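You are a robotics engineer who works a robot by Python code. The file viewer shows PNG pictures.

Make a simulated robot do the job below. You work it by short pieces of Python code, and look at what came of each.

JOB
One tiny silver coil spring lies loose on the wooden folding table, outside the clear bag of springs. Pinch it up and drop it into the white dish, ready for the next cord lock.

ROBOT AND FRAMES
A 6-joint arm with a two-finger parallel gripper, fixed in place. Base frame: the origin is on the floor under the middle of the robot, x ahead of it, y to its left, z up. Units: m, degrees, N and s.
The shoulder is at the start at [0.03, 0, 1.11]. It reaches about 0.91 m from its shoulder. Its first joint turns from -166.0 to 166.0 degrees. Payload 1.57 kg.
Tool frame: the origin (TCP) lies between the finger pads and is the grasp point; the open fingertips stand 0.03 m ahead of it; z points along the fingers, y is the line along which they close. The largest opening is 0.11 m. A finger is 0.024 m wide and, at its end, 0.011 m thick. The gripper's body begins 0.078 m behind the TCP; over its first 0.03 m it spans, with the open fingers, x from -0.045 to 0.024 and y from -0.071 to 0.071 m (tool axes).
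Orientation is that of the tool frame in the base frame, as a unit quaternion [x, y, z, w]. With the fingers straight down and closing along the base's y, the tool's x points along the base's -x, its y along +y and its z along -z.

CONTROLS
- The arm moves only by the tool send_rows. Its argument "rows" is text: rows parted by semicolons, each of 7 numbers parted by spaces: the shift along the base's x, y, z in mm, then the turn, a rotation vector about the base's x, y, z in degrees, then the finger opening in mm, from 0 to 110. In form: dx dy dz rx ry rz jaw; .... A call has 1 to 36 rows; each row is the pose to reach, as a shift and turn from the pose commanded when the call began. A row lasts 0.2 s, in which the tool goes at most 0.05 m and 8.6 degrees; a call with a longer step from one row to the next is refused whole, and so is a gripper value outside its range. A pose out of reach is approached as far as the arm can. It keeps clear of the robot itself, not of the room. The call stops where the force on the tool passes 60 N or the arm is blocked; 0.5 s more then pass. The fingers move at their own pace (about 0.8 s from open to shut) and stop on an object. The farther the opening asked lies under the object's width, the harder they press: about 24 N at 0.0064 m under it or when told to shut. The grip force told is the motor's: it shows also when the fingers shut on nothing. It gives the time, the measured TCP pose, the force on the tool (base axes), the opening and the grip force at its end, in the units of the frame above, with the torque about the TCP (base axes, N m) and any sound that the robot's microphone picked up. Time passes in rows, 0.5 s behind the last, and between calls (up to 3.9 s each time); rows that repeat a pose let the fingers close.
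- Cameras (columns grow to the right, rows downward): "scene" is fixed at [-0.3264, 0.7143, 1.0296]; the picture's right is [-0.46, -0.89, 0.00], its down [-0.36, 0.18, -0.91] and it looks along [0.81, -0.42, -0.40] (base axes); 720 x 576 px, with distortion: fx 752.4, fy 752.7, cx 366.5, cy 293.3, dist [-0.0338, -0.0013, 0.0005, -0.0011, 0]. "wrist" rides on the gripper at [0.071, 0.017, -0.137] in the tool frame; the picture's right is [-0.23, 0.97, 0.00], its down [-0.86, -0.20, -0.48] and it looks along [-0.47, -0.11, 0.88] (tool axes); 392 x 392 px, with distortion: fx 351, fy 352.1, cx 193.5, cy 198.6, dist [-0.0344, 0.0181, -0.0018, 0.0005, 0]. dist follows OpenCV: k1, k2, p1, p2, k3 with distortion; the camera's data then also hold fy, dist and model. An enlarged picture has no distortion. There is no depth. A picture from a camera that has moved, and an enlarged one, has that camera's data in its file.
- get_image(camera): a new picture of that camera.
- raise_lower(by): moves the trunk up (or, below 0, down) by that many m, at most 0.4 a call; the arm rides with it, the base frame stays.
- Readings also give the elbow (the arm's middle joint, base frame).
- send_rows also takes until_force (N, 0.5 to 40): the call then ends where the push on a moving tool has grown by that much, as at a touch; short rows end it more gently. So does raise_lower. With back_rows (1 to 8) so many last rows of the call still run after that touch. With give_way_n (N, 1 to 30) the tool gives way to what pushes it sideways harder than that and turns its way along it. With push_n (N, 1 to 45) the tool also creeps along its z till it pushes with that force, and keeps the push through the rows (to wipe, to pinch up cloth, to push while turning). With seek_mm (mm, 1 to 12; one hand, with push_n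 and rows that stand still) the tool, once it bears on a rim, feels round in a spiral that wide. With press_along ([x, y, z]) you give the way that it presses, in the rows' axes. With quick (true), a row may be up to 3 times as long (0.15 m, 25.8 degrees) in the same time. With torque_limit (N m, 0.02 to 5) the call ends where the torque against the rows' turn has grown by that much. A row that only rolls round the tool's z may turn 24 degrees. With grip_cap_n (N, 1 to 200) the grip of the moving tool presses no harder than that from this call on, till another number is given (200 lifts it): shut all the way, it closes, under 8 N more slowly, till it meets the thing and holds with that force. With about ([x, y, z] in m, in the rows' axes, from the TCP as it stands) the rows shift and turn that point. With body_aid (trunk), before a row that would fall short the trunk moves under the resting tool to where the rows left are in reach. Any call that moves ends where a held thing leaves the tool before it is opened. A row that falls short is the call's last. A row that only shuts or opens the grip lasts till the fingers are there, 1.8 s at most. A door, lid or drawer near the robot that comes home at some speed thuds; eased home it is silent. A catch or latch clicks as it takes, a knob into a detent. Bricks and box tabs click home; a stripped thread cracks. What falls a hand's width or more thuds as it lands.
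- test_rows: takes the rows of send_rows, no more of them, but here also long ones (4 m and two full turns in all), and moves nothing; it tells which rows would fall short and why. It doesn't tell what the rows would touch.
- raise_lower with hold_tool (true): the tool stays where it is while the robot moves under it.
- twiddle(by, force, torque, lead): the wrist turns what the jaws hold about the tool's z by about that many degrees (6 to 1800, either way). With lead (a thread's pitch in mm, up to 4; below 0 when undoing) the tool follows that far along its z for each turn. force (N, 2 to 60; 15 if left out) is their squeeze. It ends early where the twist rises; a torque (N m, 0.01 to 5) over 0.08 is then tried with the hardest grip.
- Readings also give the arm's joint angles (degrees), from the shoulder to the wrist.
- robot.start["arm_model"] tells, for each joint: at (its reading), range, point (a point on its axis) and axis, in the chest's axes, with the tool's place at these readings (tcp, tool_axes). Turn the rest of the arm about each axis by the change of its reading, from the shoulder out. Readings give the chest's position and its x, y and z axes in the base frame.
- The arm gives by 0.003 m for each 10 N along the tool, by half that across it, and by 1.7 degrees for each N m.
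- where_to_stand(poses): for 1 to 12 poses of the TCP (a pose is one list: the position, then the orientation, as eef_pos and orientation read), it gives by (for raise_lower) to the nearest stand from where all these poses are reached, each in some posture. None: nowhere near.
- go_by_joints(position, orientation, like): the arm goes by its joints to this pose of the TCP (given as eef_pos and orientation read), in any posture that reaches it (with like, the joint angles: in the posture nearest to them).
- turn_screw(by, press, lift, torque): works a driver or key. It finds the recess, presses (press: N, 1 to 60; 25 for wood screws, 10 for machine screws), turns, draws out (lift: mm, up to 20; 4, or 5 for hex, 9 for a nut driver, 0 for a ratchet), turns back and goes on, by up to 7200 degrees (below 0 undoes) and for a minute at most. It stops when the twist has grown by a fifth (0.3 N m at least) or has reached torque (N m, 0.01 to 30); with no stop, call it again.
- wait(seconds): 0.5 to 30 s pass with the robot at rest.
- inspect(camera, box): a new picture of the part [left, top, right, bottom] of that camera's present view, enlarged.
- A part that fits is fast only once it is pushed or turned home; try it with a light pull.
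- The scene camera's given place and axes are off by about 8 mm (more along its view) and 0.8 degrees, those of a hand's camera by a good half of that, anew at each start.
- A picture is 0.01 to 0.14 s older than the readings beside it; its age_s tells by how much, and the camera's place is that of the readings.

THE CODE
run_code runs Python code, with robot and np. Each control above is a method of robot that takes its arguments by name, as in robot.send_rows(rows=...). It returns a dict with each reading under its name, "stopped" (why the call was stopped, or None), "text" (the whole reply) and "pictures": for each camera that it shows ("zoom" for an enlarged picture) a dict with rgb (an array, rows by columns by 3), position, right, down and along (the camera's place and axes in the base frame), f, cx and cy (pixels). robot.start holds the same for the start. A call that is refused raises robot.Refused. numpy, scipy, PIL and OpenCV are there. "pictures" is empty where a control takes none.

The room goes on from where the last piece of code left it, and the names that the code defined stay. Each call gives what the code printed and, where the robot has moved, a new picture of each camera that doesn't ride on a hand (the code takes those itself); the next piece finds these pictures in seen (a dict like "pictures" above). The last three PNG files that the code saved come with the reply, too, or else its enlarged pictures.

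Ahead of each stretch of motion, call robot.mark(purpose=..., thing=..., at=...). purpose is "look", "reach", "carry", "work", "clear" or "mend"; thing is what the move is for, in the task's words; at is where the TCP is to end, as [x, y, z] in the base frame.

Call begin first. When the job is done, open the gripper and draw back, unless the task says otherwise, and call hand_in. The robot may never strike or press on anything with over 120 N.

Request:
begin()

```text
The code runs in /workdir/runs/start0.
clock: 0.0
eef_pos: [0.1159, 0.5262, 0.7328]
orientation: [0.0, 1.0, -0.001, 0.0]
wrist_force: [0.0, 0.2, -0.3]
torque: [0.01, -0.01, 0.02]
gripper_width: 0.1099
gripper_force: 0.0
joint angles: [-80.7, 65.4, 0.0, 81.2, -10.0, 38.8, 70.7]
elbow: [0.0825, 0.3246, 1.2182]
trunk travel left (down, up): [-0.104, 0.486]
chest position: [0.0002, 0.001, 1.1104]
chest axes: [[1.0, 0.0002, 0.0], [-0.0002, 1.0, 0.0], [0.0, 0.0, 1.0]]
at 0 s; pictures: scene
```

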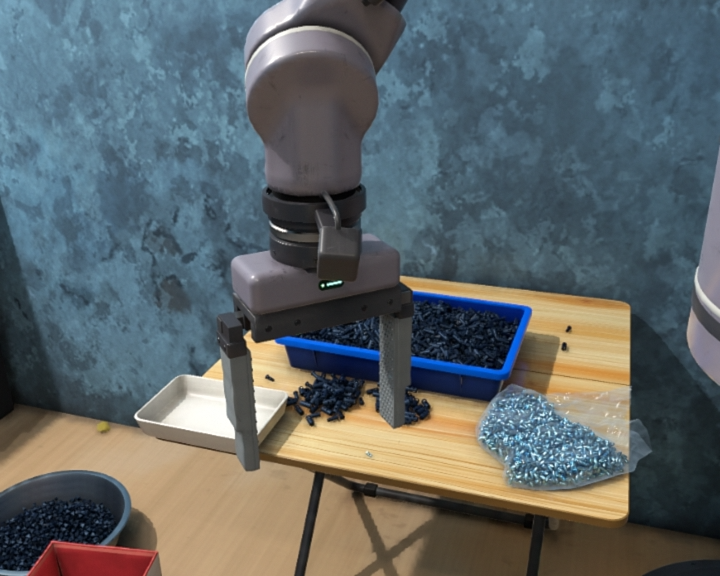

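```python
from PIL import Image
print(robot.start.keys())
print(robot.start['arm_model'])
def save(p,name,scale=1):
    im=Image.fromarray(p['rgb'])
    if scale!=1: im=im.resize((im.width*scale,im.height*scale),Image.LANCZOS)
    im.save(name)
def meta(p): return {k:v for k,v in p.items() if k!='rgb'}
z=robot.inspect(camera='scene',box=[339,430,399,478])
print(z['text']); pz=z['pictures']['zoom']; print(meta(pz), pz['rgb'].shape); save(pz,'z.png')
w=robot.get_image(camera='wrist'); pw=w['pictures']['wrist']; print(meta(pw)); save(pw,'w.png',2)
z2=robot.inspect(camera='scene',box=[120,330,440,530]); save(z2['pictures']['zoom'],'z2.png')
ps=robot.start['pictures']['scene']; print(meta(ps))
```

```text
dict_keys(['stopped', 'text', 'clock', 'eef_pos', 'orientation', 'wrist_force', 'torque', 'gripper_width', 'gripper_force', 'joint angles', 'elbow', 'trunk travel left (down, up)', 'chest position', 'chest axes', 'pictures', 'arm_model'])
{'at': [-80.65, 65.38, 0.0, 81.22, -9.98, 38.77, 70.67], 'range': [[-164.0, 164.0], [-84.0, 118.0], [0.0, 0.0], [2.0, 147.0], [-164.0, 164.0], [-164.0, 164.0], [-172.0, 172.0]], 'point': [[0.03, 0.0, -0.1619], [0.03, 0.0, 0.0], [0.0452, 0.0924, 0.0429], [0.0831, 0.3229, 0.1098], [0.0972, 0.408, 0.0453], [0.1164, 0.525, -0.1345], [0.1164, 0.525, -0.2045]], 'axis': [[0.0, 0.0, -1.0], [-0.9867, 0.1624, 0.0], [0.0, 0.0, 0.0], [-0.9867, 0.1624, 0.0], [0.0894, 0.5433, -0.8348], [-0.8171, 0.2866, -0.5002], [0.0, 0.0, -1.0]], 'slides': [False, False, False, False, False, False, False], 'tcp': [0.1164, 0.5251, -0.3775], 'tool_axes': [[-1.0, 0.0, 0.0], [0.0, 1.0, 0.0], [0.0, 0.0, -1.0]]}
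11.98 times; it has an f, cx and cy of its own
{'position': array([-0.3264,  0.7143,  1.0296]), 'right': array([-0.4563, -0.8898,  0.    ]), 'down': array([-0.3598,  0.1845, -0.9146]), 'along': array([ 0.8138, -0.4173, -0.4043]), 'f': 9011.7, 'cx': 329.6, 'cy': -1637.5, 'age_s': 0.117} (579, 720, 3)
{'position': array([0.0446, 0.5409, 0.8694]), 'right': array([2.268e-01, 9.740e-01, 8.000e-04]), 'down': array([ 0.8556, -0.1997,  0.4776]), 'along': array([ 0.4653, -0.1076, -0.8786]), 'f': 351.0, 'cx': 193.5, 'cy': 198.6, 'fy': 352.1, 'dist': array([-0.0344,  0.0181, -0.0018,  0.0005,  0.    ]), 'model': 'radial', 'age_s': 0.039}
{'position': array([-0.3264,  0.7143,  1.0296]), 'right': array([-0.4563, -0.8898,  0.    ]), 'down': array([-0.3598,  0.1845, -0.9146]), 'along': array([ 0.8138, -0.4173, -0.4043]), 'f': 752.4, 'cx': 366.5, 'cy': 293.3, 'fy': 752.7, 'dist': array([-0.0338, -0.0013,  0.0005, -0.0011,  0.    ]), 'model': 'radial', 'age_s': 0.117}
at 0 s; pictures: z.png, w.png, z2.png
```

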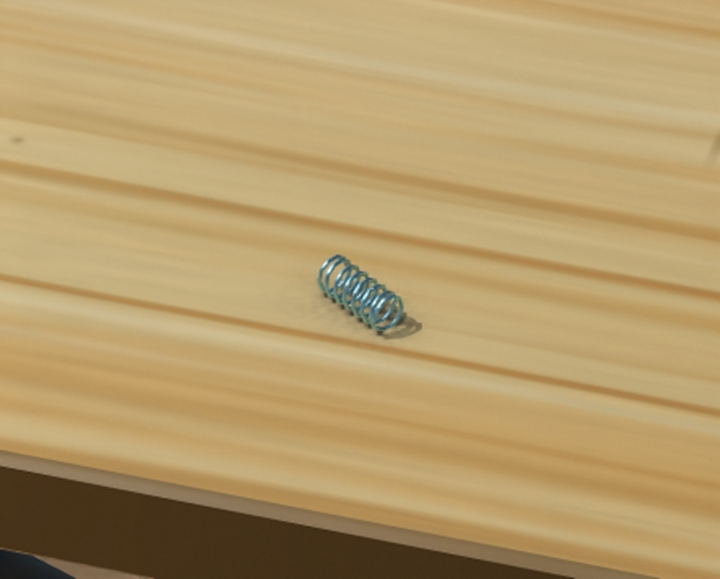

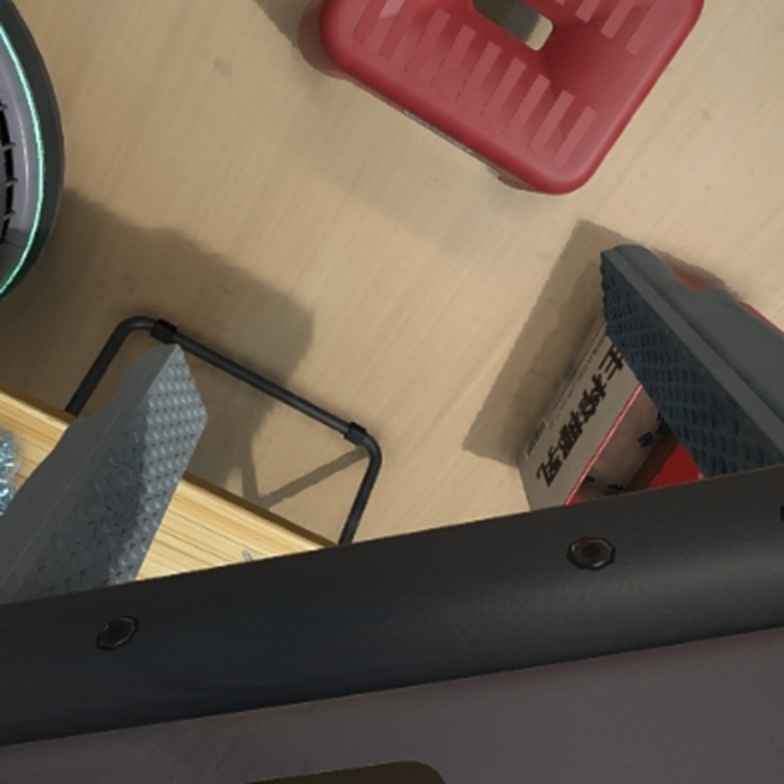

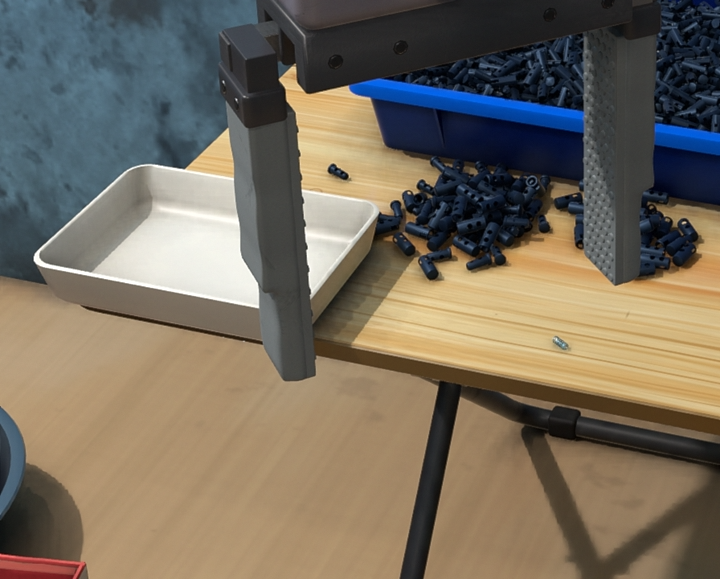

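```python
import cv2
from scipy.spatial.transform import Rotation as R
def ray(p,u,v):
    if 'dist' in p and p['dist'] is not None:
        K=np.array([[p['f'],0,p['cx']],[0,p.get('fy',p['f']),p['cy']],[0,0,1]])
        x,y=cv2.undistortPoints(np.array([[[u,v]]],float),K,np.array(p['dist']))[0,0]
    else:
        x=(u-p['cx'])/p['f']; y=(v-p['cy'])/p.get('fy',p['f'])
    d=x*np.array(p['right'])+y*np.array(p['down'])+np.array(p['along'])
    return np.array(p['position']),d/np.linalg.norm(d)
def proj(p,X):
    d=np.array(X)-p['position']; c=np.array([d@p['right'],d@p['down'],d@p['along']])
    K=np.array([[p['f'],0,p['cx']],[0,p.get('fy',p['f']),p['cy']],[0,0,1]])
    dist=np.array(p['dist']) if 'dist' in p else np.zeros(5)
    return cv2.projectPoints(c.reshape(1,3),np.zeros(3),np.zeros(3),K,dist)[0][0,0]
def tri(rays):
    A=np.zeros((3,3));b=np.zeros(3)
    for o,d in rays:
        M=np.eye(3)-np.outer(d,d);A+=M;b+=M@o
    X=np.linalg.solve(A,b)
    return X,[np.linalg.norm(np.cross(X-o,d)) for o,d in rays]
def onz(p,u,v,z):
    o,d=ray(p,u,v); return o+d*(z-o[2])/d[2]
zw=robot.inspect(camera='wrist',box=[94,248,154,308])['pictures']['zoom']; save(zw,'zw.png'); print(meta(zw))
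print(tri([ray(pz,361,295),ray(pw,124,278)]))
z3=robot.inspect(camera='scene',box=[400,260,680,540])['pictures']['zoom']; save(z3,'z3.png')
```

```text
{'position': array([0.0446, 0.5409, 0.8694]), 'right': array([2.268e-01, 9.740e-01, 8.000e-04]), 'down': array([ 0.8556, -0.1997,  0.4776]), 'along': array([ 0.4653, -0.1076, -0.8786]), 'f': 2267.7, 'cx': 647.3, 'cy': -318.8, 'age_s': 0.039}
(array([0.36830767, 0.35628183, 0.4625133 ]), [np.float64(0.0017116807979204974), np.float64(0.0017116807979205152)])
at 0 s; pictures: zw.png, z3.png
```

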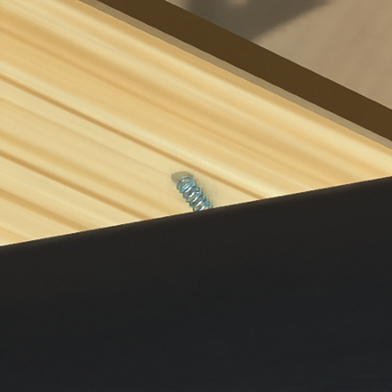

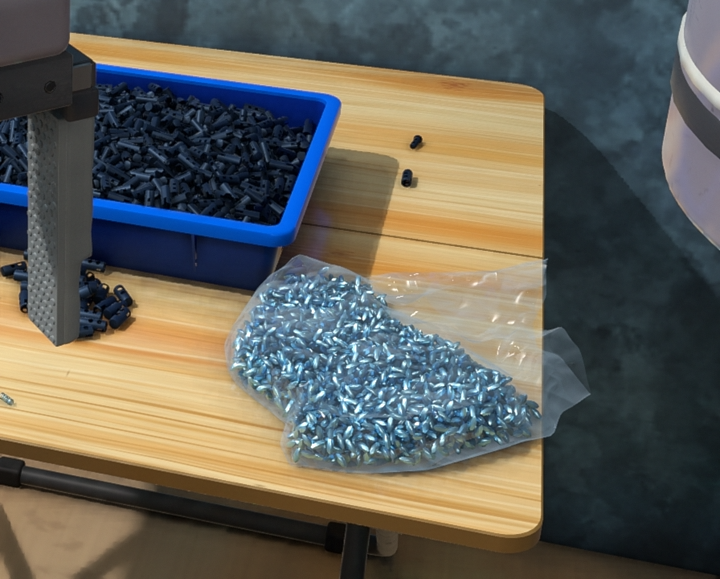

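```python
np.set_printoptions(precision=4,suppress=True)
X,e=tri([ray(pz,389,313),ray(zw,184,183)]);print(X,e)
z0=X[2]
a=onz(pz,333,275,z0);b=onz(pz,389,313,z0);print(a,b,a-b,np.linalg.norm(a-b),np.degrees(np.arctan2(*(a-b)[1::-1])))
a=onz(zw,203,207,z0);b=onz(zw,184,183,z0);print(a,b,a-b,np.linalg.norm(a-b),np.degrees(np.arctan2(*(a-b)[1::-1])))
print('diam',40/9011.7*np.linalg.norm(X-ps['position']))
zt=z0-0.002
for n,(u,v) in dict(edge1=(262,455),edge2=(600,519),right=(628,305),pile1=(310,424),pile1b=(340,418),pile2=(410,424),tray1=(292,366),tray2=(497,402),bag=(478,440)).items(): print(n,onz(ps,u,v,zt))
p2=z2['pictures']['zoom']
for h in (0.025,0.035):
  for n,(u,v) in dict(d1=(35,260),d2=(140,165),d3=(379,203),d4=(305,322)).items(): print(h,n,onz(p2,u,v,zt+h))
print(onz(p2,315,324,zt), onz(p2,260,338,zt), onz(p2,55,297,zt))
for s in (1,-1):
    P=np.array([0.1159,0.5262+s*0.055,0.7328-0.03]); print(proj(ps,P),proj(p2,P),proj(pw,P)*2)
```

```text
[0.3647 0.3546 0.462 ] [np.float64(0.0014959352548019078), np.float64(0.0014959352548021172)]
[0.3729 0.3553 0.462 ] [0.3643 0.3531 0.462 ] [0.0086 0.0022 0.    ] 0.00885224186134419 14.24930690302292
[0.3731 0.358  0.462 ] [0.3651 0.3561 0.462 ] [0.0079 0.002  0.    ] 0.008169152567172986 14.09451388769478
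diam 0.004278417927488106
edge1 [0.4315 0.4737 0.46  ]
edge2 [0.1445 0.1786 0.46  ]
right [ 0.5565 -0.2728  0.46  ]
pile1 [0.468  0.3923 0.46  ]
pile1b [0.4627 0.3502 0.46  ]
pile2 [0.4065 0.2727 0.46  ]
tray1 [0.6265 0.3543 0.46  ]
tray2 [0.3979 0.1355 0.46  ]
bag [0.3339 0.2126 0.46  ]
0.025 d1 [0.5514 0.6042 0.485 ]
0.025 d2 [0.6325 0.5217 0.485 ]
0.025 d3 [0.519  0.4024 0.485 ]
0.025 d4 [0.4213 0.4848 0.485 ]
0.035 d1 [0.5353 0.6062 0.495 ]
0.035 d2 [0.6149 0.5252 0.495 ]
0.035 d3 [0.5035 0.4081 0.495 ]
0.035 d4 [0.4076 0.4891 0.495 ]
[0.4512 0.4699 0.46  ] [0.4526 0.5021 0.46  ] [0.5464 0.5967 0.46  ]
[252.0697 451.3868] [298.0794 336.1228] [607.8794 290.4196]
[384.8316 413.5688] [595.6074 251.1465] [192.9672 379.6633]
at 0 s; pictures: none, as the robot has not moved
```

```python
f1=robot.inspect(camera='wrist',box=[55,160,125,230])['pictures']['zoom']; save(f1,'f1.png',2)
f2=robot.inspect(camera='wrist',box=[280,110,350,180])['pictures']['zoom']; save(f2,'f2.png',2)
f3=robot.inspect(camera='scene',box=[220,360,420,490])['pictures']['zoom']; save(f3,'f3.png')
def mj(t): return 10*t**3-15*t**4+6*t**5
def fmt(rows): return '; '.join(' '.join(f'{v:.2f}' for v in r) for r in rows)
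def line(d,rot,j0,j1,n):
    return [list(np.array(d)*1000*mj(i/n))+list(np.array(rot)*mj(i/n))+[j0+(j1-j0)*mj(i/n)] for i in range(1,n+1)]
P0=np.array(robot.start['eef_pos'])
S=np.array([0.369,0.3565,0.462])
H=np.array([S[0],S[1],0.555])
rows=line(H-P0,[0,0,14],110,24,14)
print(robot.test_rows(rows=fmt(rows+[list((np.array([S[0],S[1],0.48])-P0)*1000)+[0,0,14,24], list((np.array([0.50,0.49,0.56])-P0)*1000)+[0,0,14,24], list((np.array([0.51,0.50,0.50])-P0)*1000)+[0,0,14,24]]))['text'])
q=(R.from_rotvec([0,0,np.radians(14)])*R.from_quat([0,1,0,0])).as_quat()
print(robot.where_to_stand(poses=[[S[0],S[1],0.48,*q],[0.52,0.505,0.50,*q],[0.52,0.505,0.56,*q]])['text'])
```

```text
would fall short: row 16, 17 (row 16: joint 2 at its end (1 is at the shoulder); short by 0.133 m and 0.0 degrees; no clear posture reaches the last pose from here; with body_aid the robot looks for a place from which the rows are in reach)
by: None
at 0 s; pictures: scene, f1.png, f2.png, f3.png
```

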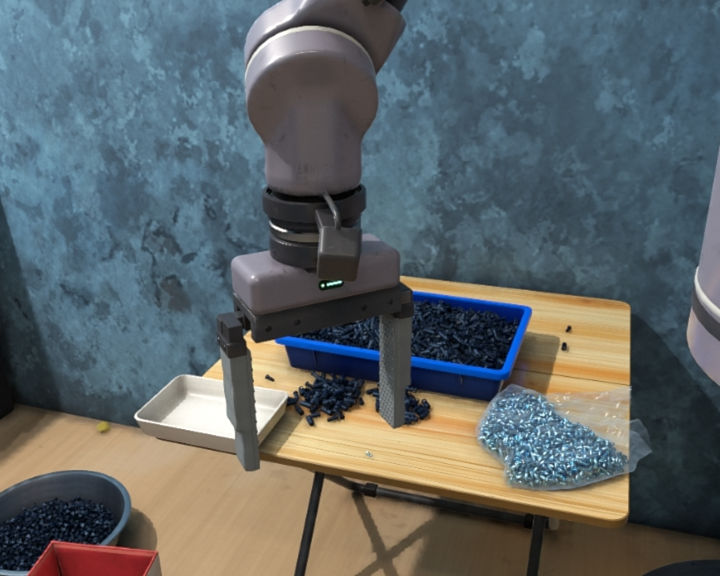

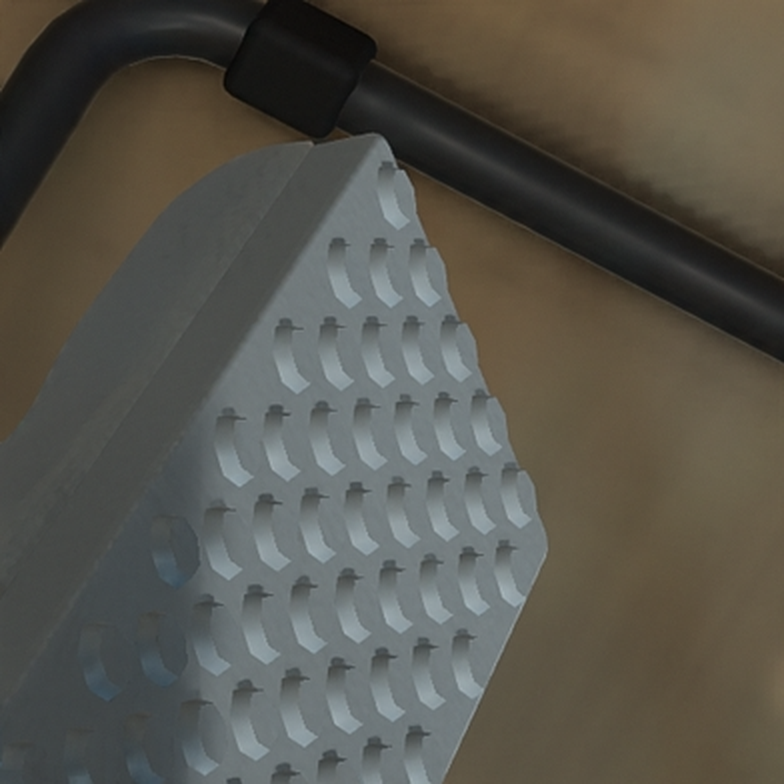

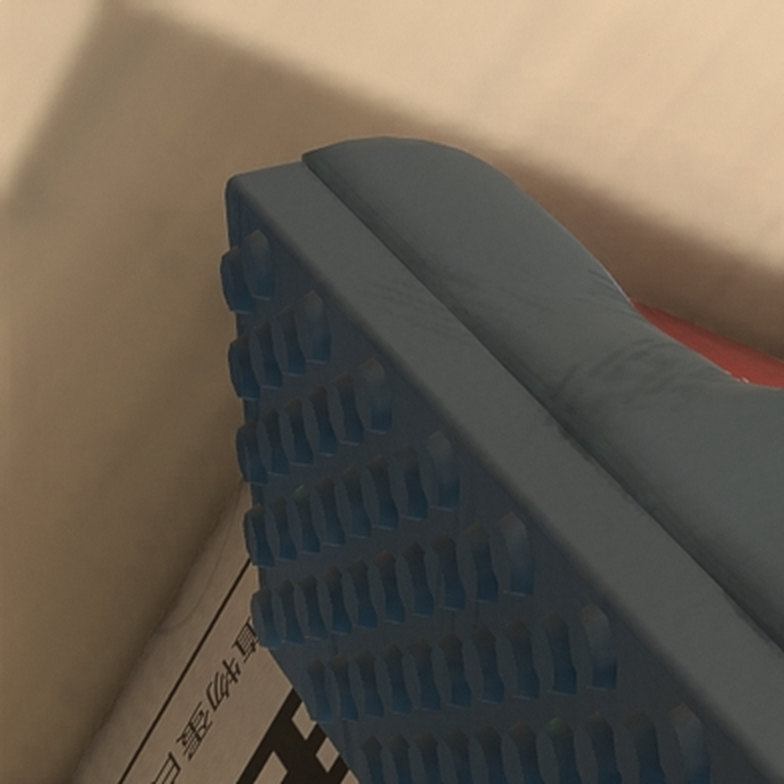

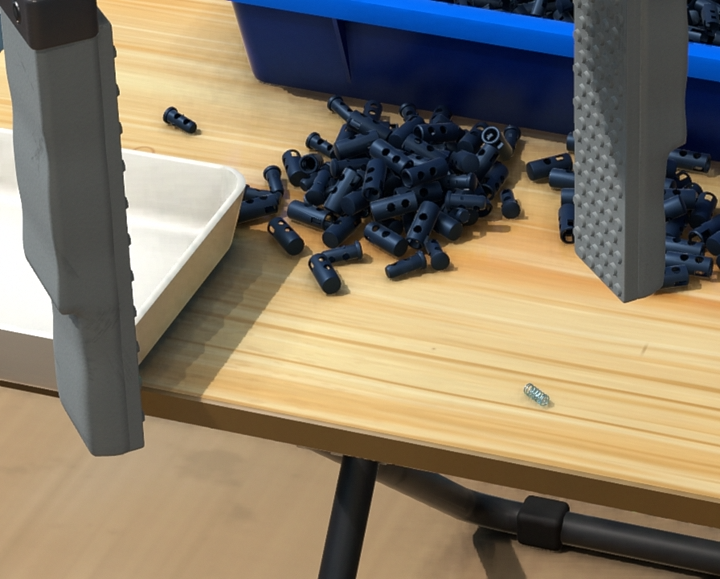

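```python
R0=R.from_quat([0,1,0,0])
def ori(yaw,tilt): return R.from_euler('z',yaw,degrees=True)*R.from_euler('y',-tilt,degrees=True)*R0
for tip in ([0.52,0.505,0.478],[0.50,0.485,0.478]):
  for tilt in (10,15,20,25,30,35):
    Rr=ori(45,tilt); t=np.array(tip)-0.03*Rr.apply([0,0,1])
    r=robot.where_to_stand(poses=[[S[0],S[1],0.48,*q],[*t,*Rr.as_quat()]])
    print(tip,tilt,t,r['text'])
```

```text
[0.52, 0.505, 0.478] 10 [0.5163 0.5013 0.5075] by: None
[0.52, 0.505, 0.478] 15 [0.5145 0.4995 0.507 ] by: None
[0.52, 0.505, 0.478] 20 [0.5127 0.4977 0.5062] by: None
[0.52, 0.505, 0.478] 25 [0.511  0.496  0.5052] by: None
[0.52, 0.505, 0.478] 30 [0.5094 0.4944 0.504 ] by: None
[0.52, 0.505, 0.478] 35 [0.5078 0.4928 0.5026] by: -0.1
[0.5, 0.485, 0.478] 10 [0.4963 0.4813 0.5075] by: None
[0.5, 0.485, 0.478] 15 [0.4945 0.4795 0.507 ] by: None
[0.5, 0.485, 0.478] 20 [0.4927 0.4777 0.5062] by: None
[0.5, 0.485, 0.478] 25 [0.491  0.476  0.5052] by: -0.1
[0.5, 0.485, 0.478] 30 [0.4894 0.4744 0.504 ] by: -0.1
[0.5, 0.485, 0.478] 35 [0.4878 0.4728 0.5026] by: -0.1
at 0 s; pictures: scene
```

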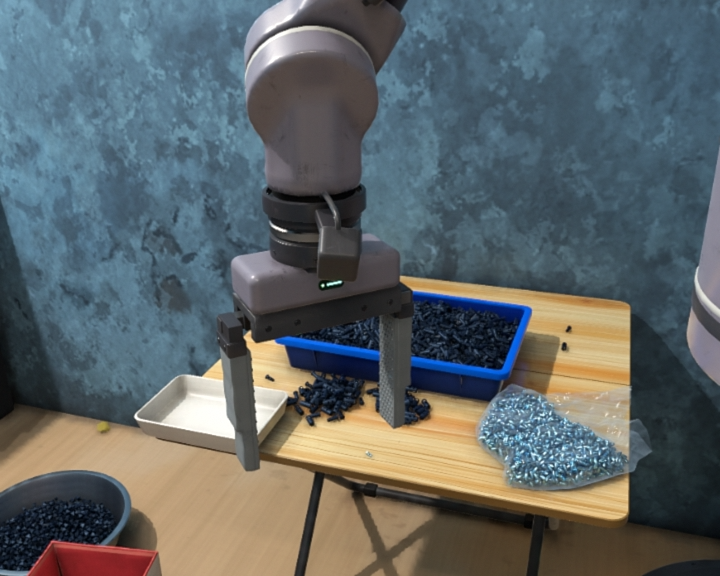

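```python
from scipy.optimize import least_squares
am=robot.start['arm_model']
def fk(qd):
    T=np.eye(4); pts=[]
    for i in range(7):
        ax=np.array(am['axis'][i]); p=np.array(am['point'][i])
        pts.append((T@np.r_[p,1])[:3])
        if np.linalg.norm(ax)==0: continue
        Rm=R.from_rotvec(ax/np.linalg.norm(ax)*np.radians(qd[i]-am['at'][i])).as_matrix()
        M=np.eye(4);M[:3,:3]=Rm;M[:3,3]=p-Rm@p; T=T@M
    return (T@np.r_[am['tcp'],1])[:3], T[:3,:3]@np.array(am['tool_axes']).T, pts
def ik(P,Rr,cz,q0=None):
    q0=np.array(am['at'] if q0 is None else q0,float)
    def f(x):
        p,Rm,_=fk(x); return np.r_[(p+[0,0.001,cz]-P)*10,(R.from_matrix(Rm)*Rr.inv()).as_rotvec(),x[2]]
    s=least_squares(f,q0); return s.x,s.cost
np.set_printoptions(precision=4,suppress=True,linewidth=150)
qs,c=ik(np.array([S[0],S[1],0.49]),ori(14,0),1.01);print(qs.round(1),c)
print(ik(np.array([S[0],S[1],0.49]),ori(14,0),1.11))
for tip in ([0.52,0.505,0.478],[0.50,0.485,0.478],[0.49,0.48,0.474]):
 for yaw in (45,):
  for tilt in (20,25,30,35,40):
    Rr=ori(yaw,tilt); t=np.array(tip)-0.03*Rr.apply([0,0,1])
    x,c=ik(t,Rr,1.01,qs);print(tip,yaw,tilt,x.round(1),round(c,5))
```

```text
[-46.3  82.9   0.   76.4  -6.1  23.9  26.3] 1.911362516460224e-17
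(array([-46.3464, 101.134 ,  -0.    ,  55.0175,  -7.0068,  27.616 ,  25.34  ]), np.float64(1.1460431155284914e-27))
[0.52, 0.505, 0.478] 45 20 [-45.9 108.6   0.   12.6 -11.8  43.7 -10.1] 0.00031
[0.52, 0.505, 0.478] 45 25 [-46.   99.7   0.   33.7  -7.4  25.1  -4.5] 0.0
[0.52, 0.505, 0.478] 45 30 [-46.   96.3   0.   44.2  -5.8  10.9   1.1] 0.0
[0.52, 0.505, 0.478] 45 35 [-46.   95.   -0.   50.9  32.7  -1.3 -31.2] 0.0
[0.52, 0.505, 0.478] 45 40 [-46.1  94.9  -0.   55.4   6.8 -11.9   0. ] 0.0
[0.5, 0.485, 0.478] 45 20 [-46.   95.5   0.   41.4  -7.6  26.8  -5.1] 0.0
[0.5, 0.485, 0.478] 45 25 [-46.   92.6  -0.   50.8  -5.5  13.4  -0.4] 0.0
[0.5, 0.485, 0.478] 45 30 [-46.   91.3   0.   57.4 -21.8   1.7  21.9] 0.0
[0.5, 0.485, 0.478] 45 35 [-46.1  91.   -0.   62.2   6.7  -9.5  -1.1] 0.0
[0.5, 0.485, 0.478] 45 40 [-46.1  91.5  -0.   65.6   7.4 -19.7   3.5] 0.0
[0.49, 0.48, 0.474] 45 20 [-46.3  93.9  -0.   46.4  -7.1  22.9  -3.3] 0.0
[0.49, 0.48, 0.474] 45 25 [-46.4  91.6   0.   54.6  -6.4  10.2   2.5] 0.0
[0.49, 0.48, 0.474] 45 30 [-46.4  90.5  -0.   60.6  32.6  -1.6 -30.6] 0.0
[0.49, 0.48, 0.474] 45 35 [-46.5  90.5  -0.   65.    7.8 -12.1  -0.4] 0.0
[0.49, 0.48, 0.474] 45 40 [-46.6  91.2  -0.   68.1   8.7 -22.3   4. ] 0.0
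at 0 s; pictures: none, as the robot has not moved
```

```python
H=np.array([S[0],S[1],0.545])
robot.mark(purpose='reach',thing='loose silver coil spring',at=[float(v) for v in H])
r=robot.raise_lower(by=-0.1); print(r['text'])
pw1=robot.get_image(camera='wrist')['pictures']['wrist']
P1=np.array(r['eef_pos'])
n=12
rows=[]
d=H-P1
for i in range(1,n+1):
    t=i/n; a=mj(min(1,t*1.08)); b=mj(t)
    rows.append([d[0]*1000*a,d[1]*1000*a,d[2]*1000*b,0,0,14*a,110+(22-110)*a])
st=np.linalg.norm(np.diff(np.array([[0]*7]+rows)[:,:3],axis=0),axis=1)
while st.max()>49:
    n+=1; rows=[]
    for i in range(1,n+1):
        t=i/n; a=mj(min(1,t*1.08)); b=mj(t)
        rows.append([d[0]*1000*a,d[1]*1000*a,d[2]*1000*b,0,0,14*a,110+(22-110)*a])
    st=np.linalg.norm(np.diff(np.array([[0]*7]+rows)[:,:3],axis=0),axis=1)
tt=robot.test_rows(rows=fmt(rows))['text']; print(n,tt)
if 'would fall short' not in tt:
    r=robot.send_rows(rows=fmt(rows)); print(r['text']); r2=r
    pw2=robot.get_image(camera='wrist')['pictures']['wrist']; save(pw2,'w.png',2)
    print(proj(pw2,S)*2)
```

```text
clock: 1.8
eef_pos: [0.116, 0.5245, 0.6326]
orientation: [0.0, 1.0, -0.001, 0.0]
wrist_force: [0.2, -0.2, -0.4]
torque: [0.01, 0.01, -0.03]
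gripper_width: 0.1099
gripper_force: 0.2
joint angles: [-80.6, 65.3, 0.0, 81.2, -10.0, 38.8, 70.6]
elbow: [0.0827, 0.3218, 1.1225]
trunk travel left (down, up): [-0.004, 0.586]
chest position: [-0.0007, 0.0007, 1.0094]
chest axes: [[1.0, 0.0, 0.0], [0.0, 1.0, -0.0001], [0.0, 0.0001, 1.0]]
13 every row is in reach
clock: 4.8
eef_pos: [0.3708, 0.3561, 0.5453]
orientation: [-0.118, 0.993, -0.001, 0.001]
wrist_force: [0.2, -1.0, -0.3]
torque: [-0.03, -0.01, 0.0]
gripper_width: 0.0222
gripper_force: 0.1
joint angles: [-46.5, 74.2, 0.0, 83.8, -7.1, 25.6, 26.8]
elbow: [0.2644, 0.2431, 1.0686]
joints allow a turn about the tool's z of: [140.0, -200.0]
trunk travel left (down, up): [-0.004, 0.586]
chest position: [-0.0007, 0.0006, 1.0094]
chest axes: [[1.0, 0.0, 0.0], [0.0, 1.0, 0.0], [0.0, 0.0, 1.0]]
[389.2382 269.281 ]
at 5 s; pictures: scene, w.png
```

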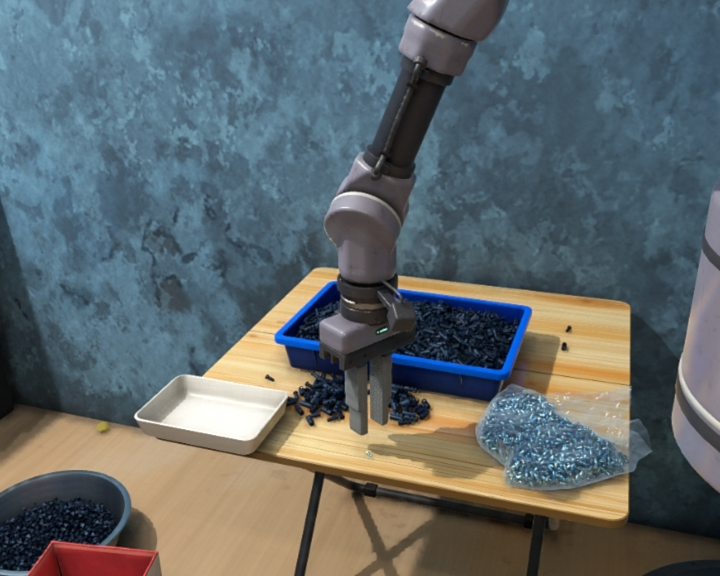

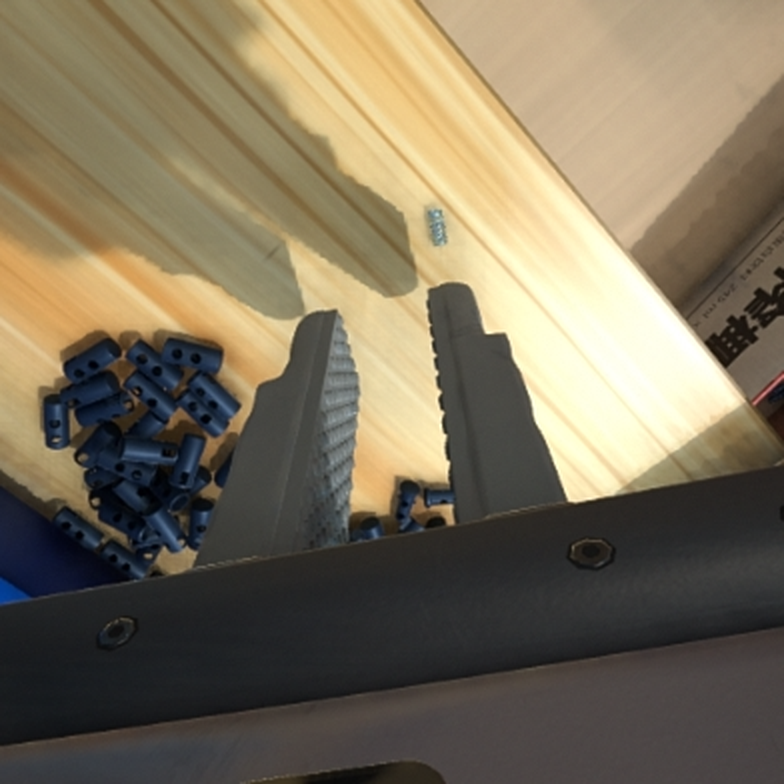

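```python
zw2=robot.inspect(camera='wrist',box=[188,83,248,143])['pictures']['zoom']; save(zw2,'zw2.png',2); print(meta(zw2))
zf2=robot.inspect(camera='wrist',box=[140,125,250,235])['pictures']['zoom']; save(zf2,'zf2.png',2)
zs2=robot.inspect(camera='scene',box=[325,390,425,470])['pictures']['zoom']; save(zs2,'zs2.png')
print(tri([ray(zw,194,195),ray(pw2,218.5,113)]))
print(tri([ray(pz,361,295),ray(pw2,218.5,113)]))
```

```text
{'position': array([0.2957, 0.3556, 0.6825]), 'right': array([-0.0096,  0.9999, -0.0024]), 'down': array([0.8772, 0.0096, 0.48  ]), 'along': array([ 0.48  ,  0.0025, -0.8772]), 'f': 2286.5, 'cx': 36.0, 'cy': 752.6, 'age_s': 0.036}
(array([0.3474, 0.3695, 0.4893]), [np.float64(2.6606687411465924e-06), np.float64(2.6606687409452666e-06)])
(array([0.3479, 0.3679, 0.4806]), [np.float64(0.0027452388048995443), np.float64(0.0027452388048994766)])
at 5 s; pictures: zw2.png, zf2.png, zs2.png
```

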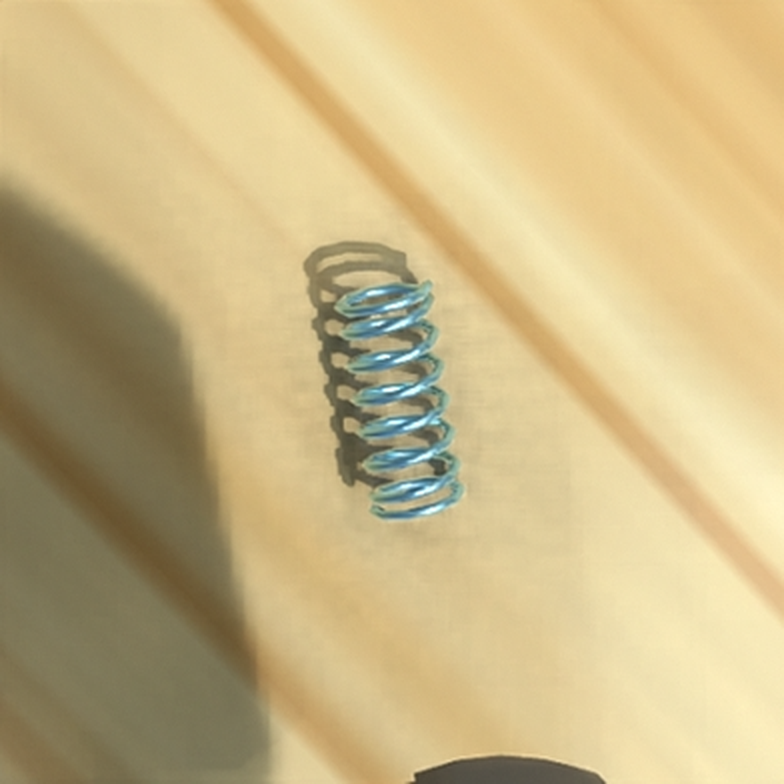

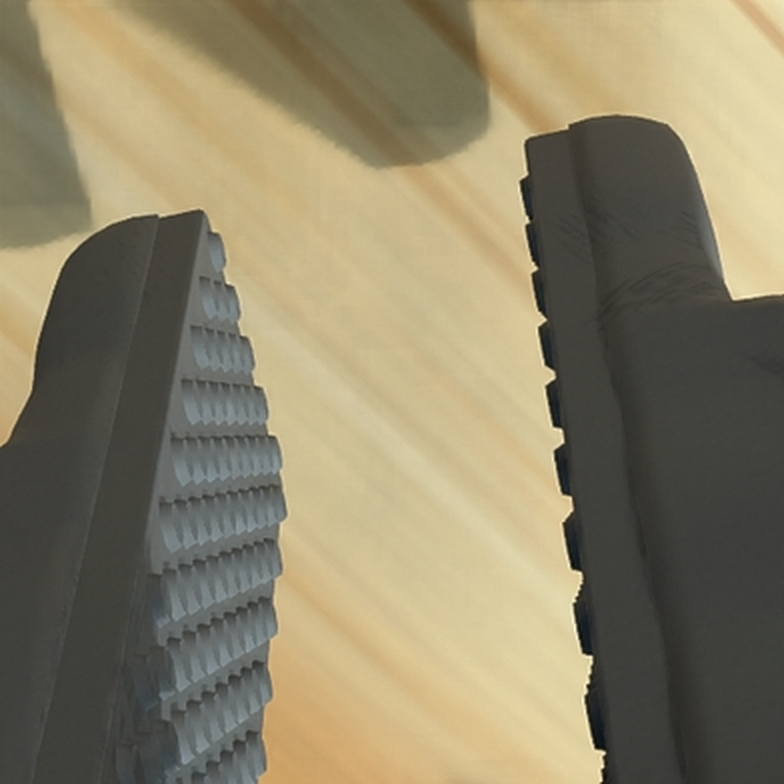

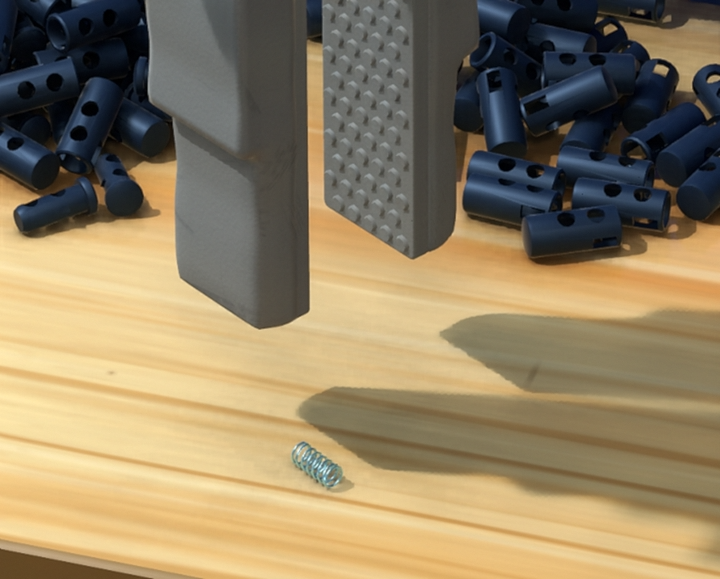

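```python
def pose(r): return np.array(r['eef_pos']),R.from_quat(r['orientation'])
T0=pose(robot.start); T2=pose(r2)
def corr(p,e):
    B=np.array([p['right'],p['down'],p['along']]).T
    B2=B@R.from_rotvec(e[3:6]).as_matrix()
    o=dict(p); o['position']=p['position']+B@e[:3]; o['right'],o['down'],o['along']=B2.T
    return o
h=lambda u,v:((u+.5)/2-.5,(v+.5)/2-.5)
fobs=[('w',f1,T0,.1099,1,-1,h(381,135)),('w',f1,T0,.1099,-1,-1,h(549,548)),('w',f2,T0,.1099,1,1,h(228,177)),('w',f2,T0,.1099,-1,1,h(263,648)),
('s',f3,T0,.1099,1,-1,(625,302)),('s',f3,T0,.1099,-1,-1,(575,252)),('s',f3,T0,.1099,1,1,(144,449)),
('w',zf2,T2,.0222,1,-1,h(204,209)),('w',zf2,T2,.0222,1,1,h(526,138)),
('s',zs2,T2,.0222,1,-1,(412,259)),('s',zs2,T2,.0222,-1,-1,(325,203)),('s',zs2,T2,.0222,1,1,(309,311))]
pobs=[('w',zw2,0,h(384,297),.0003),('w',zw2,1,h(418,503),.0003),('s',pz,0,(389,313),.0004),('s',pz,1,(333,275),.0004),('w',zw,0,(184,183),.0007),
('s',zs2,2,(533,375),.0008),('w',pw2,2,h(272,250),.001)]
def res(x):
    E={'w':x[:6],'s':x[6:12]}; hw,dl,tz=x[12:15]; pts=x[15:].reshape(-1,3); o=[]
    for c,p,(P,Rr),w,sx,sy,uv in fobs:
        X=P+Rr.apply([sx*hw,sy*(w/2+dl),tz]); pc=corr(p,E[c])
        o+=list((proj(pc,X)-uv)/p['f']*np.linalg.norm(X-pc['position'])/0.0004)
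    for c,p,i,uv,s in pobs:
        pc=corr(p,E[c]); X=pts[i]
        o+=list((proj(pc,X)-uv)/p['f']*np.linalg.norm(X-pc['position'])/s)
    o+=list(x[:3]/.003)+list(x[3:6]/np.radians(.35))+list(x[6:9]/np.array([.006,.006,.012]))+list(x[9:12]/np.radians(.6))+[(hw-.012)/.001,(dl-.0003)/.0005,(tz-.03)/.001]
    return np.array(o)
x0=np.r_[np.zeros(12),.012,0,.03,[.343,.368,.487],[.352,.37,.487],[.35,.32,.485]]
sol=least_squares(res,x0,x_scale=.001); x=sol.x; sd=np.sqrt(np.diag(np.linalg.inv(sol.jac.T@sol.jac)))
print(sol.cost,x[:3],np.degrees(x[3:6]),x[6:9],np.degrees(x[9:12]),x[12:15]);print(x[15:].reshape(-1,3),sd[15:]);print(sol.fun.round(1))
A,B=x[15:18],x[18:21]; print((A+B)/2,np.linalg.norm(A-B),np.degrees(np.arctan2(B[1]-A[1],B[0]-A[0])))
zc=(A+B)[2]/2
c2=corr(zw2,x[:6]);a=onz(c2,*h(386,297),zc);b=onz(c2,*h(419,503),zc);print(a,b,np.degrees(np.arctan2(b[1]-a[1],b[0]-a[0])), 'diam',np.linalg.norm(onz(c2,*h(351,403),zc)-onz(c2,*h(447,388),zc)))
```

```text
24.481373791746208 [ 0.      0.0001 -0.0032] [ 0.1204 -0.0522 -0.1746] [ 0.0018 -0.0036 -0.0087] [ 0.3934 -0.1979  0.4313] [0.0118 0.0007 0.0305]
[[0.3415 0.3684 0.4918]
 [0.3503 0.3702 0.4916]
 [0.3533 0.3227 0.4903]] [0.0004 0.0003 0.0012 0.0005 0.0003 0.0012 0.0013 0.0009 0.0019]
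[ 1.1 -1.5  1.4 -0.8  1.1 -1.5  1.9 -1.   0.3  0.6 -0.2 -0.6  0.  -0.  -2.1  2.3 -3.1  2.8  0.7  0.2 -0.6 -0.2  0.5  0.   0.  -0.  -0.2 -0.2 -0.4
  0.1 -0.3 -0.1 -0.7 -0.   0.2  0.   0.2  0.1  0.   0.  -1.1  0.3 -0.1 -0.5  0.3 -0.6 -0.7  0.7 -0.3  0.7 -0.2  0.7  0.5]
[0.3459 0.3693 0.4917] 0.009014272396228585 11.594693577145119
[0.3415 0.3685 0.4917] [0.3503 0.3703 0.4917] 11.641709933395365 diam 0.004115324630054678
at 5 s; pictures: none, as the robot has not moved
```

```python
B0=np.array([pw['right'],pw['down'],pw['along']]).T
Rtc=T0[1].inv()*R.from_matrix(B0); ptc=T0[1].inv().apply(pw['position']-T0[0]); print(ptc,Rtc.as_matrix().T)
def toolpose(p):
    Rc=R.from_matrix(np.array([p['right'],p['down'],p['along']]).T); Rt=Rc*Rtc.inv()
    return p['position']-Rt.apply(ptc),Rt
for p in (pw1,pw2,zf2):
    P,Rt=toolpose(p); print(P,(Rt*R0.inv()).as_rotvec(degrees=True))
print(T2[0],(T2[1]*R0.inv()).as_rotvec(degrees=True))
T2b=toolpose(zf2)
fobs=[(c,p,(T2b if T is T2 else T),*rest) for c,p,T,*rest in fobs]
sol=least_squares(res,x0,x_scale=.001); x=sol.x; sd=np.sqrt(np.diag(np.linalg.inv(sol.jac.T@sol.jac)))
print(sol.cost,x[:3],np.degrees(x[3:6]),x[6:9],np.degrees(x[9:12]),x[12:15]);print(x[15:].reshape(-1,3),sd[15:]);print(sol.fun.round(1))
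A,B=x[15:18],x[18:21]; print((A+B)/2,np.linalg.norm(A-B),np.degrees(np.arctan2(B[1]-A[1],B[0]-A[0])))
```

```text
[ 0.0713  0.0144 -0.1366] [[-0.2268  0.9739 -0.0028]
 [-0.8556 -0.2006 -0.4772]
 [-0.4653 -0.1059  0.8788]]
[0.117  0.5263 0.633 ] [-0.239  -0.0422 -0.0931]
[0.3688 0.3577 0.5461] [-0.3162 -0.1517 13.6602]
[0.3688 0.3577 0.5461] [-0.3162 -0.1517 13.6602]
[0.3708 0.3561 0.5453] [-0.1149 -0.1149 13.5536]
3.231062445764065 [ 0.0008 -0.0004 -0.0028] [ 0.0913 -0.1205 -0.1332] [ 0.0023 -0.0046 -0.0075] [ 0.2884 -0.259   0.4273] [0.0116 0.0006 0.0304]
[[0.3412 0.3689 0.4916]
 [0.3501 0.3707 0.4913]
 [0.3531 0.3234 0.49  ]] [0.0004 0.0003 0.0012 0.0005 0.0003 0.0012 0.0013 0.0009 0.0019]
[-0.1  0.1 -0.1  0.  -0.1 -0.1  0.6 -0.4  0.1  0.4  0.2 -0.4 -0.1 -0.1  0.4  0.1 -0.5  0.4  0.2  0.1 -0.5  0.   0.4  0.  -0.  -0.  -0.1 -0.1 -0.2
 -0.  -0.2 -0.1 -0.2 -0.1  0.3  0.   0.3  0.2  0.3 -0.1 -0.9  0.3 -0.3 -0.4  0.4 -0.8 -0.6  0.5 -0.4  0.7 -0.4  0.5  0.4]
[0.3456 0.3698 0.4914] 0.009060920008732282 11.718456901219747
at 5 s; pictures: none, as the robot has not moved
```

```python
Ew=x[:6].copy(); Es=x[6:12].copy()
C=(A+B)/2
ct=T2b[1].inv().apply(C-T2b[0]); print('spring in tool',ct)
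d=ori(14,0).apply(ct); print(d)
dz=d[2]-0.002+0.0304+0.007
n=6; rows=[]
for i in range(1,n+1):
    t=i/n; a=mj(min(1,t*1.2)); b=mj(t)
    rows.append([d[0]*1000*a,d[1]*1000*a,dz*1000*b,0,0,-2*a,16])
robot.mark(purpose='reach',thing='loose silver coil spring',at=[float(C[0]),float(C[1]),0.520])
r3=robot.send_rows(rows=fmt(rows)); print(r3['text'])
zw3=robot.inspect(camera='wrist',box=[150,120,240,210])['pictures']['zoom']; save(zw3,'zw3.png',2)
zs3=robot.inspect(camera='scene',box=[330,415,410,479])['pictures']['zoom']; save(zs3,'zs3.png')
print(toolpose(zw3)[0], proj(corr(zw3,Ew),A)*2, proj(corr(zw3,Ew),B)*2)
```

```text
spring in tool [0.0198 0.0176 0.0545]
[-0.0234  0.0122 -0.0545]
clock: 6.5
eef_pos: [0.3455, 0.3695, 0.525]
orientation: [-0.105, 0.994, 0.0, -0.001]
wrist_force: [-0.3, 0.9, -0.7]
torque: [0.01, 0.02, -0.01]
gripper_width: 0.0163
gripper_force: 0.1
joint angles: [-49.5, 76.9, 0.0, 82.8, -6.1, 23.8, 31.4]
elbow: [0.2532, 0.26, 1.0519]
joints allow a turn about the tool's z of: [140.0, -200.0]
trunk travel left (down, up): [-0.004, 0.586]
chest position: [-0.0007, 0.0006, 1.0093]
chest axes: [[1.0, 0.0, 0.0], [0.0, 1.0, 0.0], [0.0, 0.0, 1.0]]
[0.3454 0.3708 0.5255] [371.5377 347.9319] [403.7569 478.0952]
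at 6 s; pictures: scene, zw3.png, zs3.png
```

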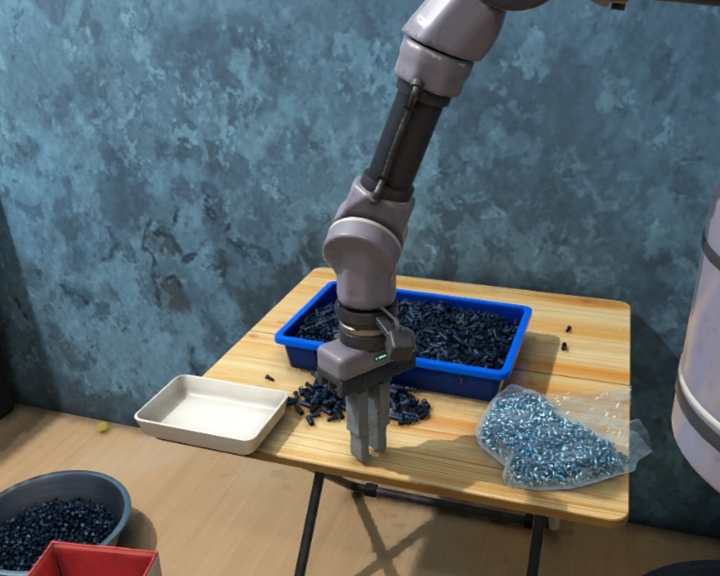

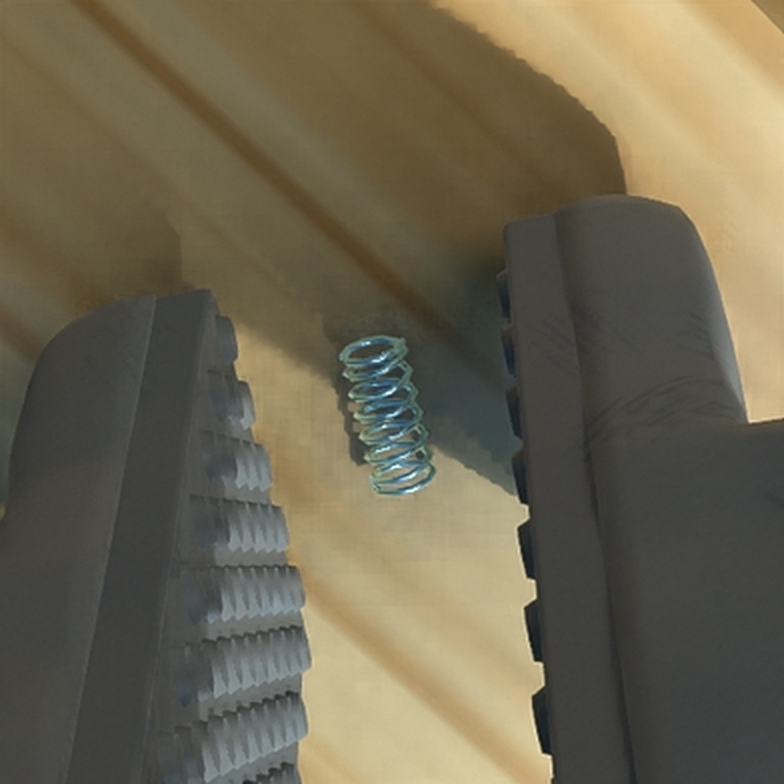

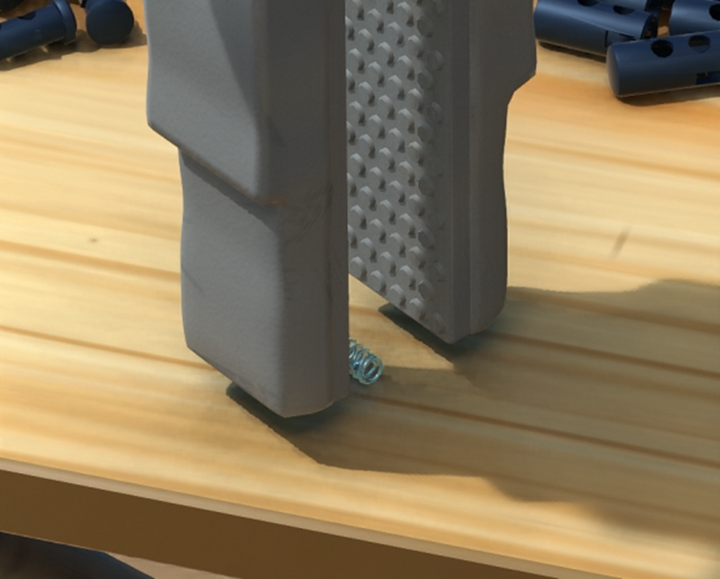

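```python
T3=toolpose(zw3)
c3=corr(zw3,Ew); a=onz(c3,*h(373,350),C[2]); b=onz(c3,*h(404,480),C[2])
at=T3[1].inv().apply(a-T3[0]); bt=T3[1].inv().apply(b-T3[0]); print(at,bt)
d=ori(12,0).apply((at+bt)/2); print(d)
zs=[-1.5,-3,-4,-4.7]+list(np.arange(-5.2,-9.3,-0.5))
rows=[[d[0]*1000*min(1,(i+1)/2),d[1]*1000*min(1,(i+1)/2),zz,0,0,0,16] for i,zz in enumerate(zs)]
r4=robot.send_rows(rows=fmt(rows),until_force=2.5); print(r4['text'])
zw4=robot.inspect(camera='wrist',box=[150,120,240,210])['pictures']['zoom']; save(zw4,'zw4.png',2)
zs4=robot.inspect(camera='scene',box=[330,415,410,479])['pictures']['zoom']; save(zs4,'zs4.png')
print(toolpose(zw4)[0])
```

```text
[ 0.0042 -0.0008  0.0341] [-0.0046 -0.0009  0.0341]
[ 0.0004 -0.0008 -0.0341]
clock: 9.2
eef_pos: [0.3468, 0.3686, 0.5188]
orientation: [-0.105, 0.994, 0.0, 0.0]
wrist_force: [-1.0, -0.2, 0.7]
torque: [0.01, 0.01, 0.03]
gripper_width: 0.0163
gripper_force: 0.2
joint angles: [-49.4, 77.6, 0.0, 82.2, -6.0, 23.5, 31.4]
elbow: [0.2548, 0.2599, 1.0486]
joints allow a turn about the tool's z of: [140.0, -200.0]
trunk travel left (down, up): [-0.003, 0.587]
chest position: [-0.0007, 0.0006, 1.0093]
chest axes: [[1.0, 0.0, 0.0], [0.0, 1.0, 0.0], [0.0, 0.0, 1.0]]
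stopped in row 11: the force on the tool changed by as much as was asked; the commanded pose now lies on the row's line, as far along as the tool got
[0.3461 0.3698 0.521 ]
at 9 s; pictures: scene, zw4.png, zs4.png
```

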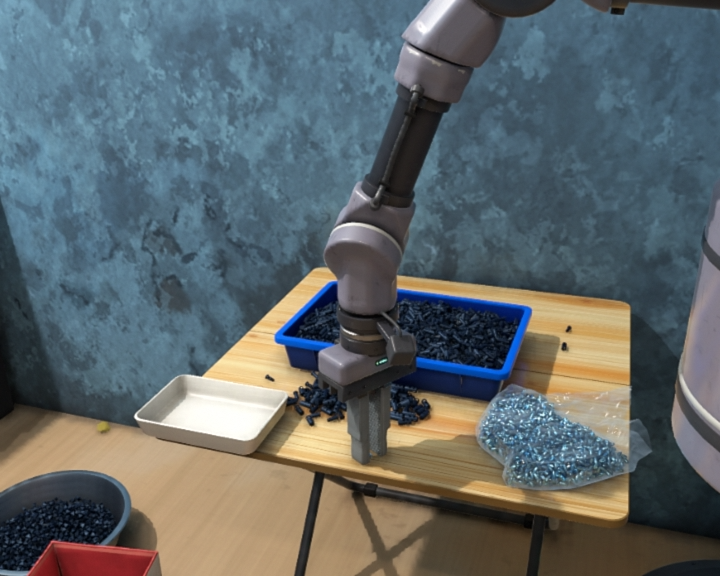

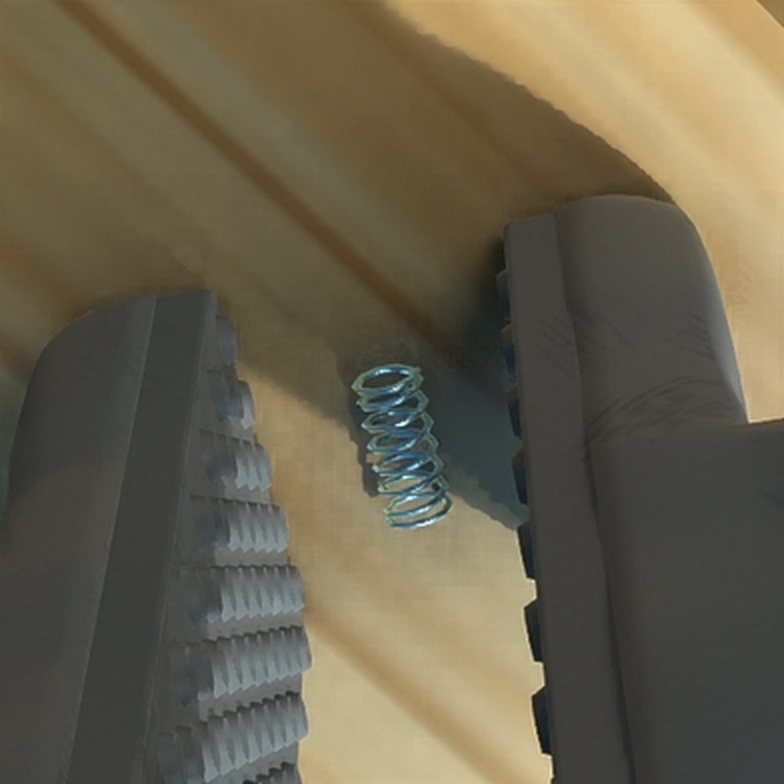

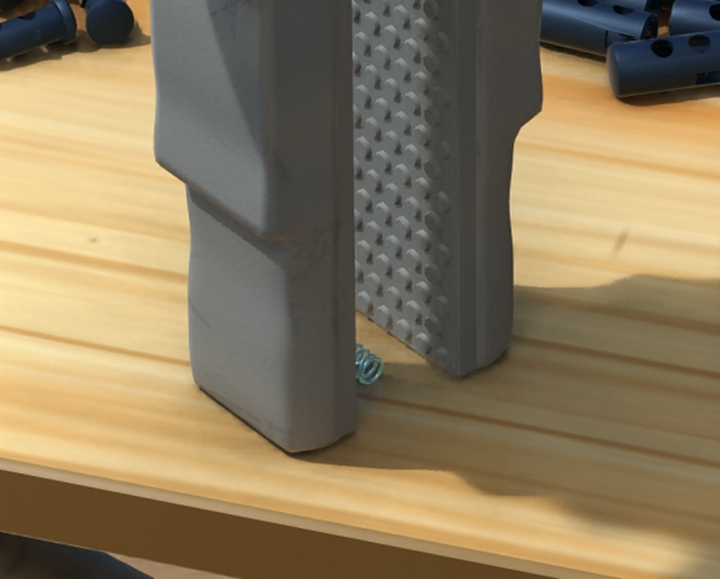

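```python
rows=[[0,0,0.5,0,0,0,12],[0,0,0.5,0,0,0,8],[0,0,0.5,0,0,0,0],[0,0,0.5,0,0,0,0]]
r5=robot.send_rows(rows=fmt(rows),grip_cap_n=6); print(r5['text'])
zw5=robot.inspect(camera='wrist',box=[165,135,230,200])['pictures']['zoom']; save(zw5,'zw5.png',2)
zs5=robot.inspect(camera='scene',box=[330,415,410,479])['pictures']['zoom']; save(zs5,'zs5.png')
zd=robot.inspect(camera='scene',box=[125,345,305,489])['pictures']['zoom']; save(zd,'zd.png')
print(toolpose(zw5)[0])
```

```text
clock: 11.4
eef_pos: [0.3468, 0.3686, 0.5188]
orientation: [-0.105, 0.994, 0.0, 0.0]
wrist_force: [0.5, -0.2, 1.0]
mean force: [-0.2, 0.02, -0.17]
torque: [0.0, -0.02, 0.0]
gripper_width: 0.0031
gripper_force: 7.4
joint angles: [-49.4, 77.7, 0.0, 82.2, -6.0, 23.5, 31.4]
elbow: [0.2548, 0.2599, 1.0486]
joints allow a turn about the tool's z of: [140.0, -200.0]
trunk travel left (down, up): [-0.003, 0.587]
chest position: [-0.0007, 0.0006, 1.0094]
chest axes: [[1.0, 0.0, 0.0], [0.0, 1.0, 0.0], [0.0, 0.0, 1.0]]
[0.3461 0.3698 0.521 ]
at 11 s; pictures: scene, zw5.png, zs5.png, zd.png
```

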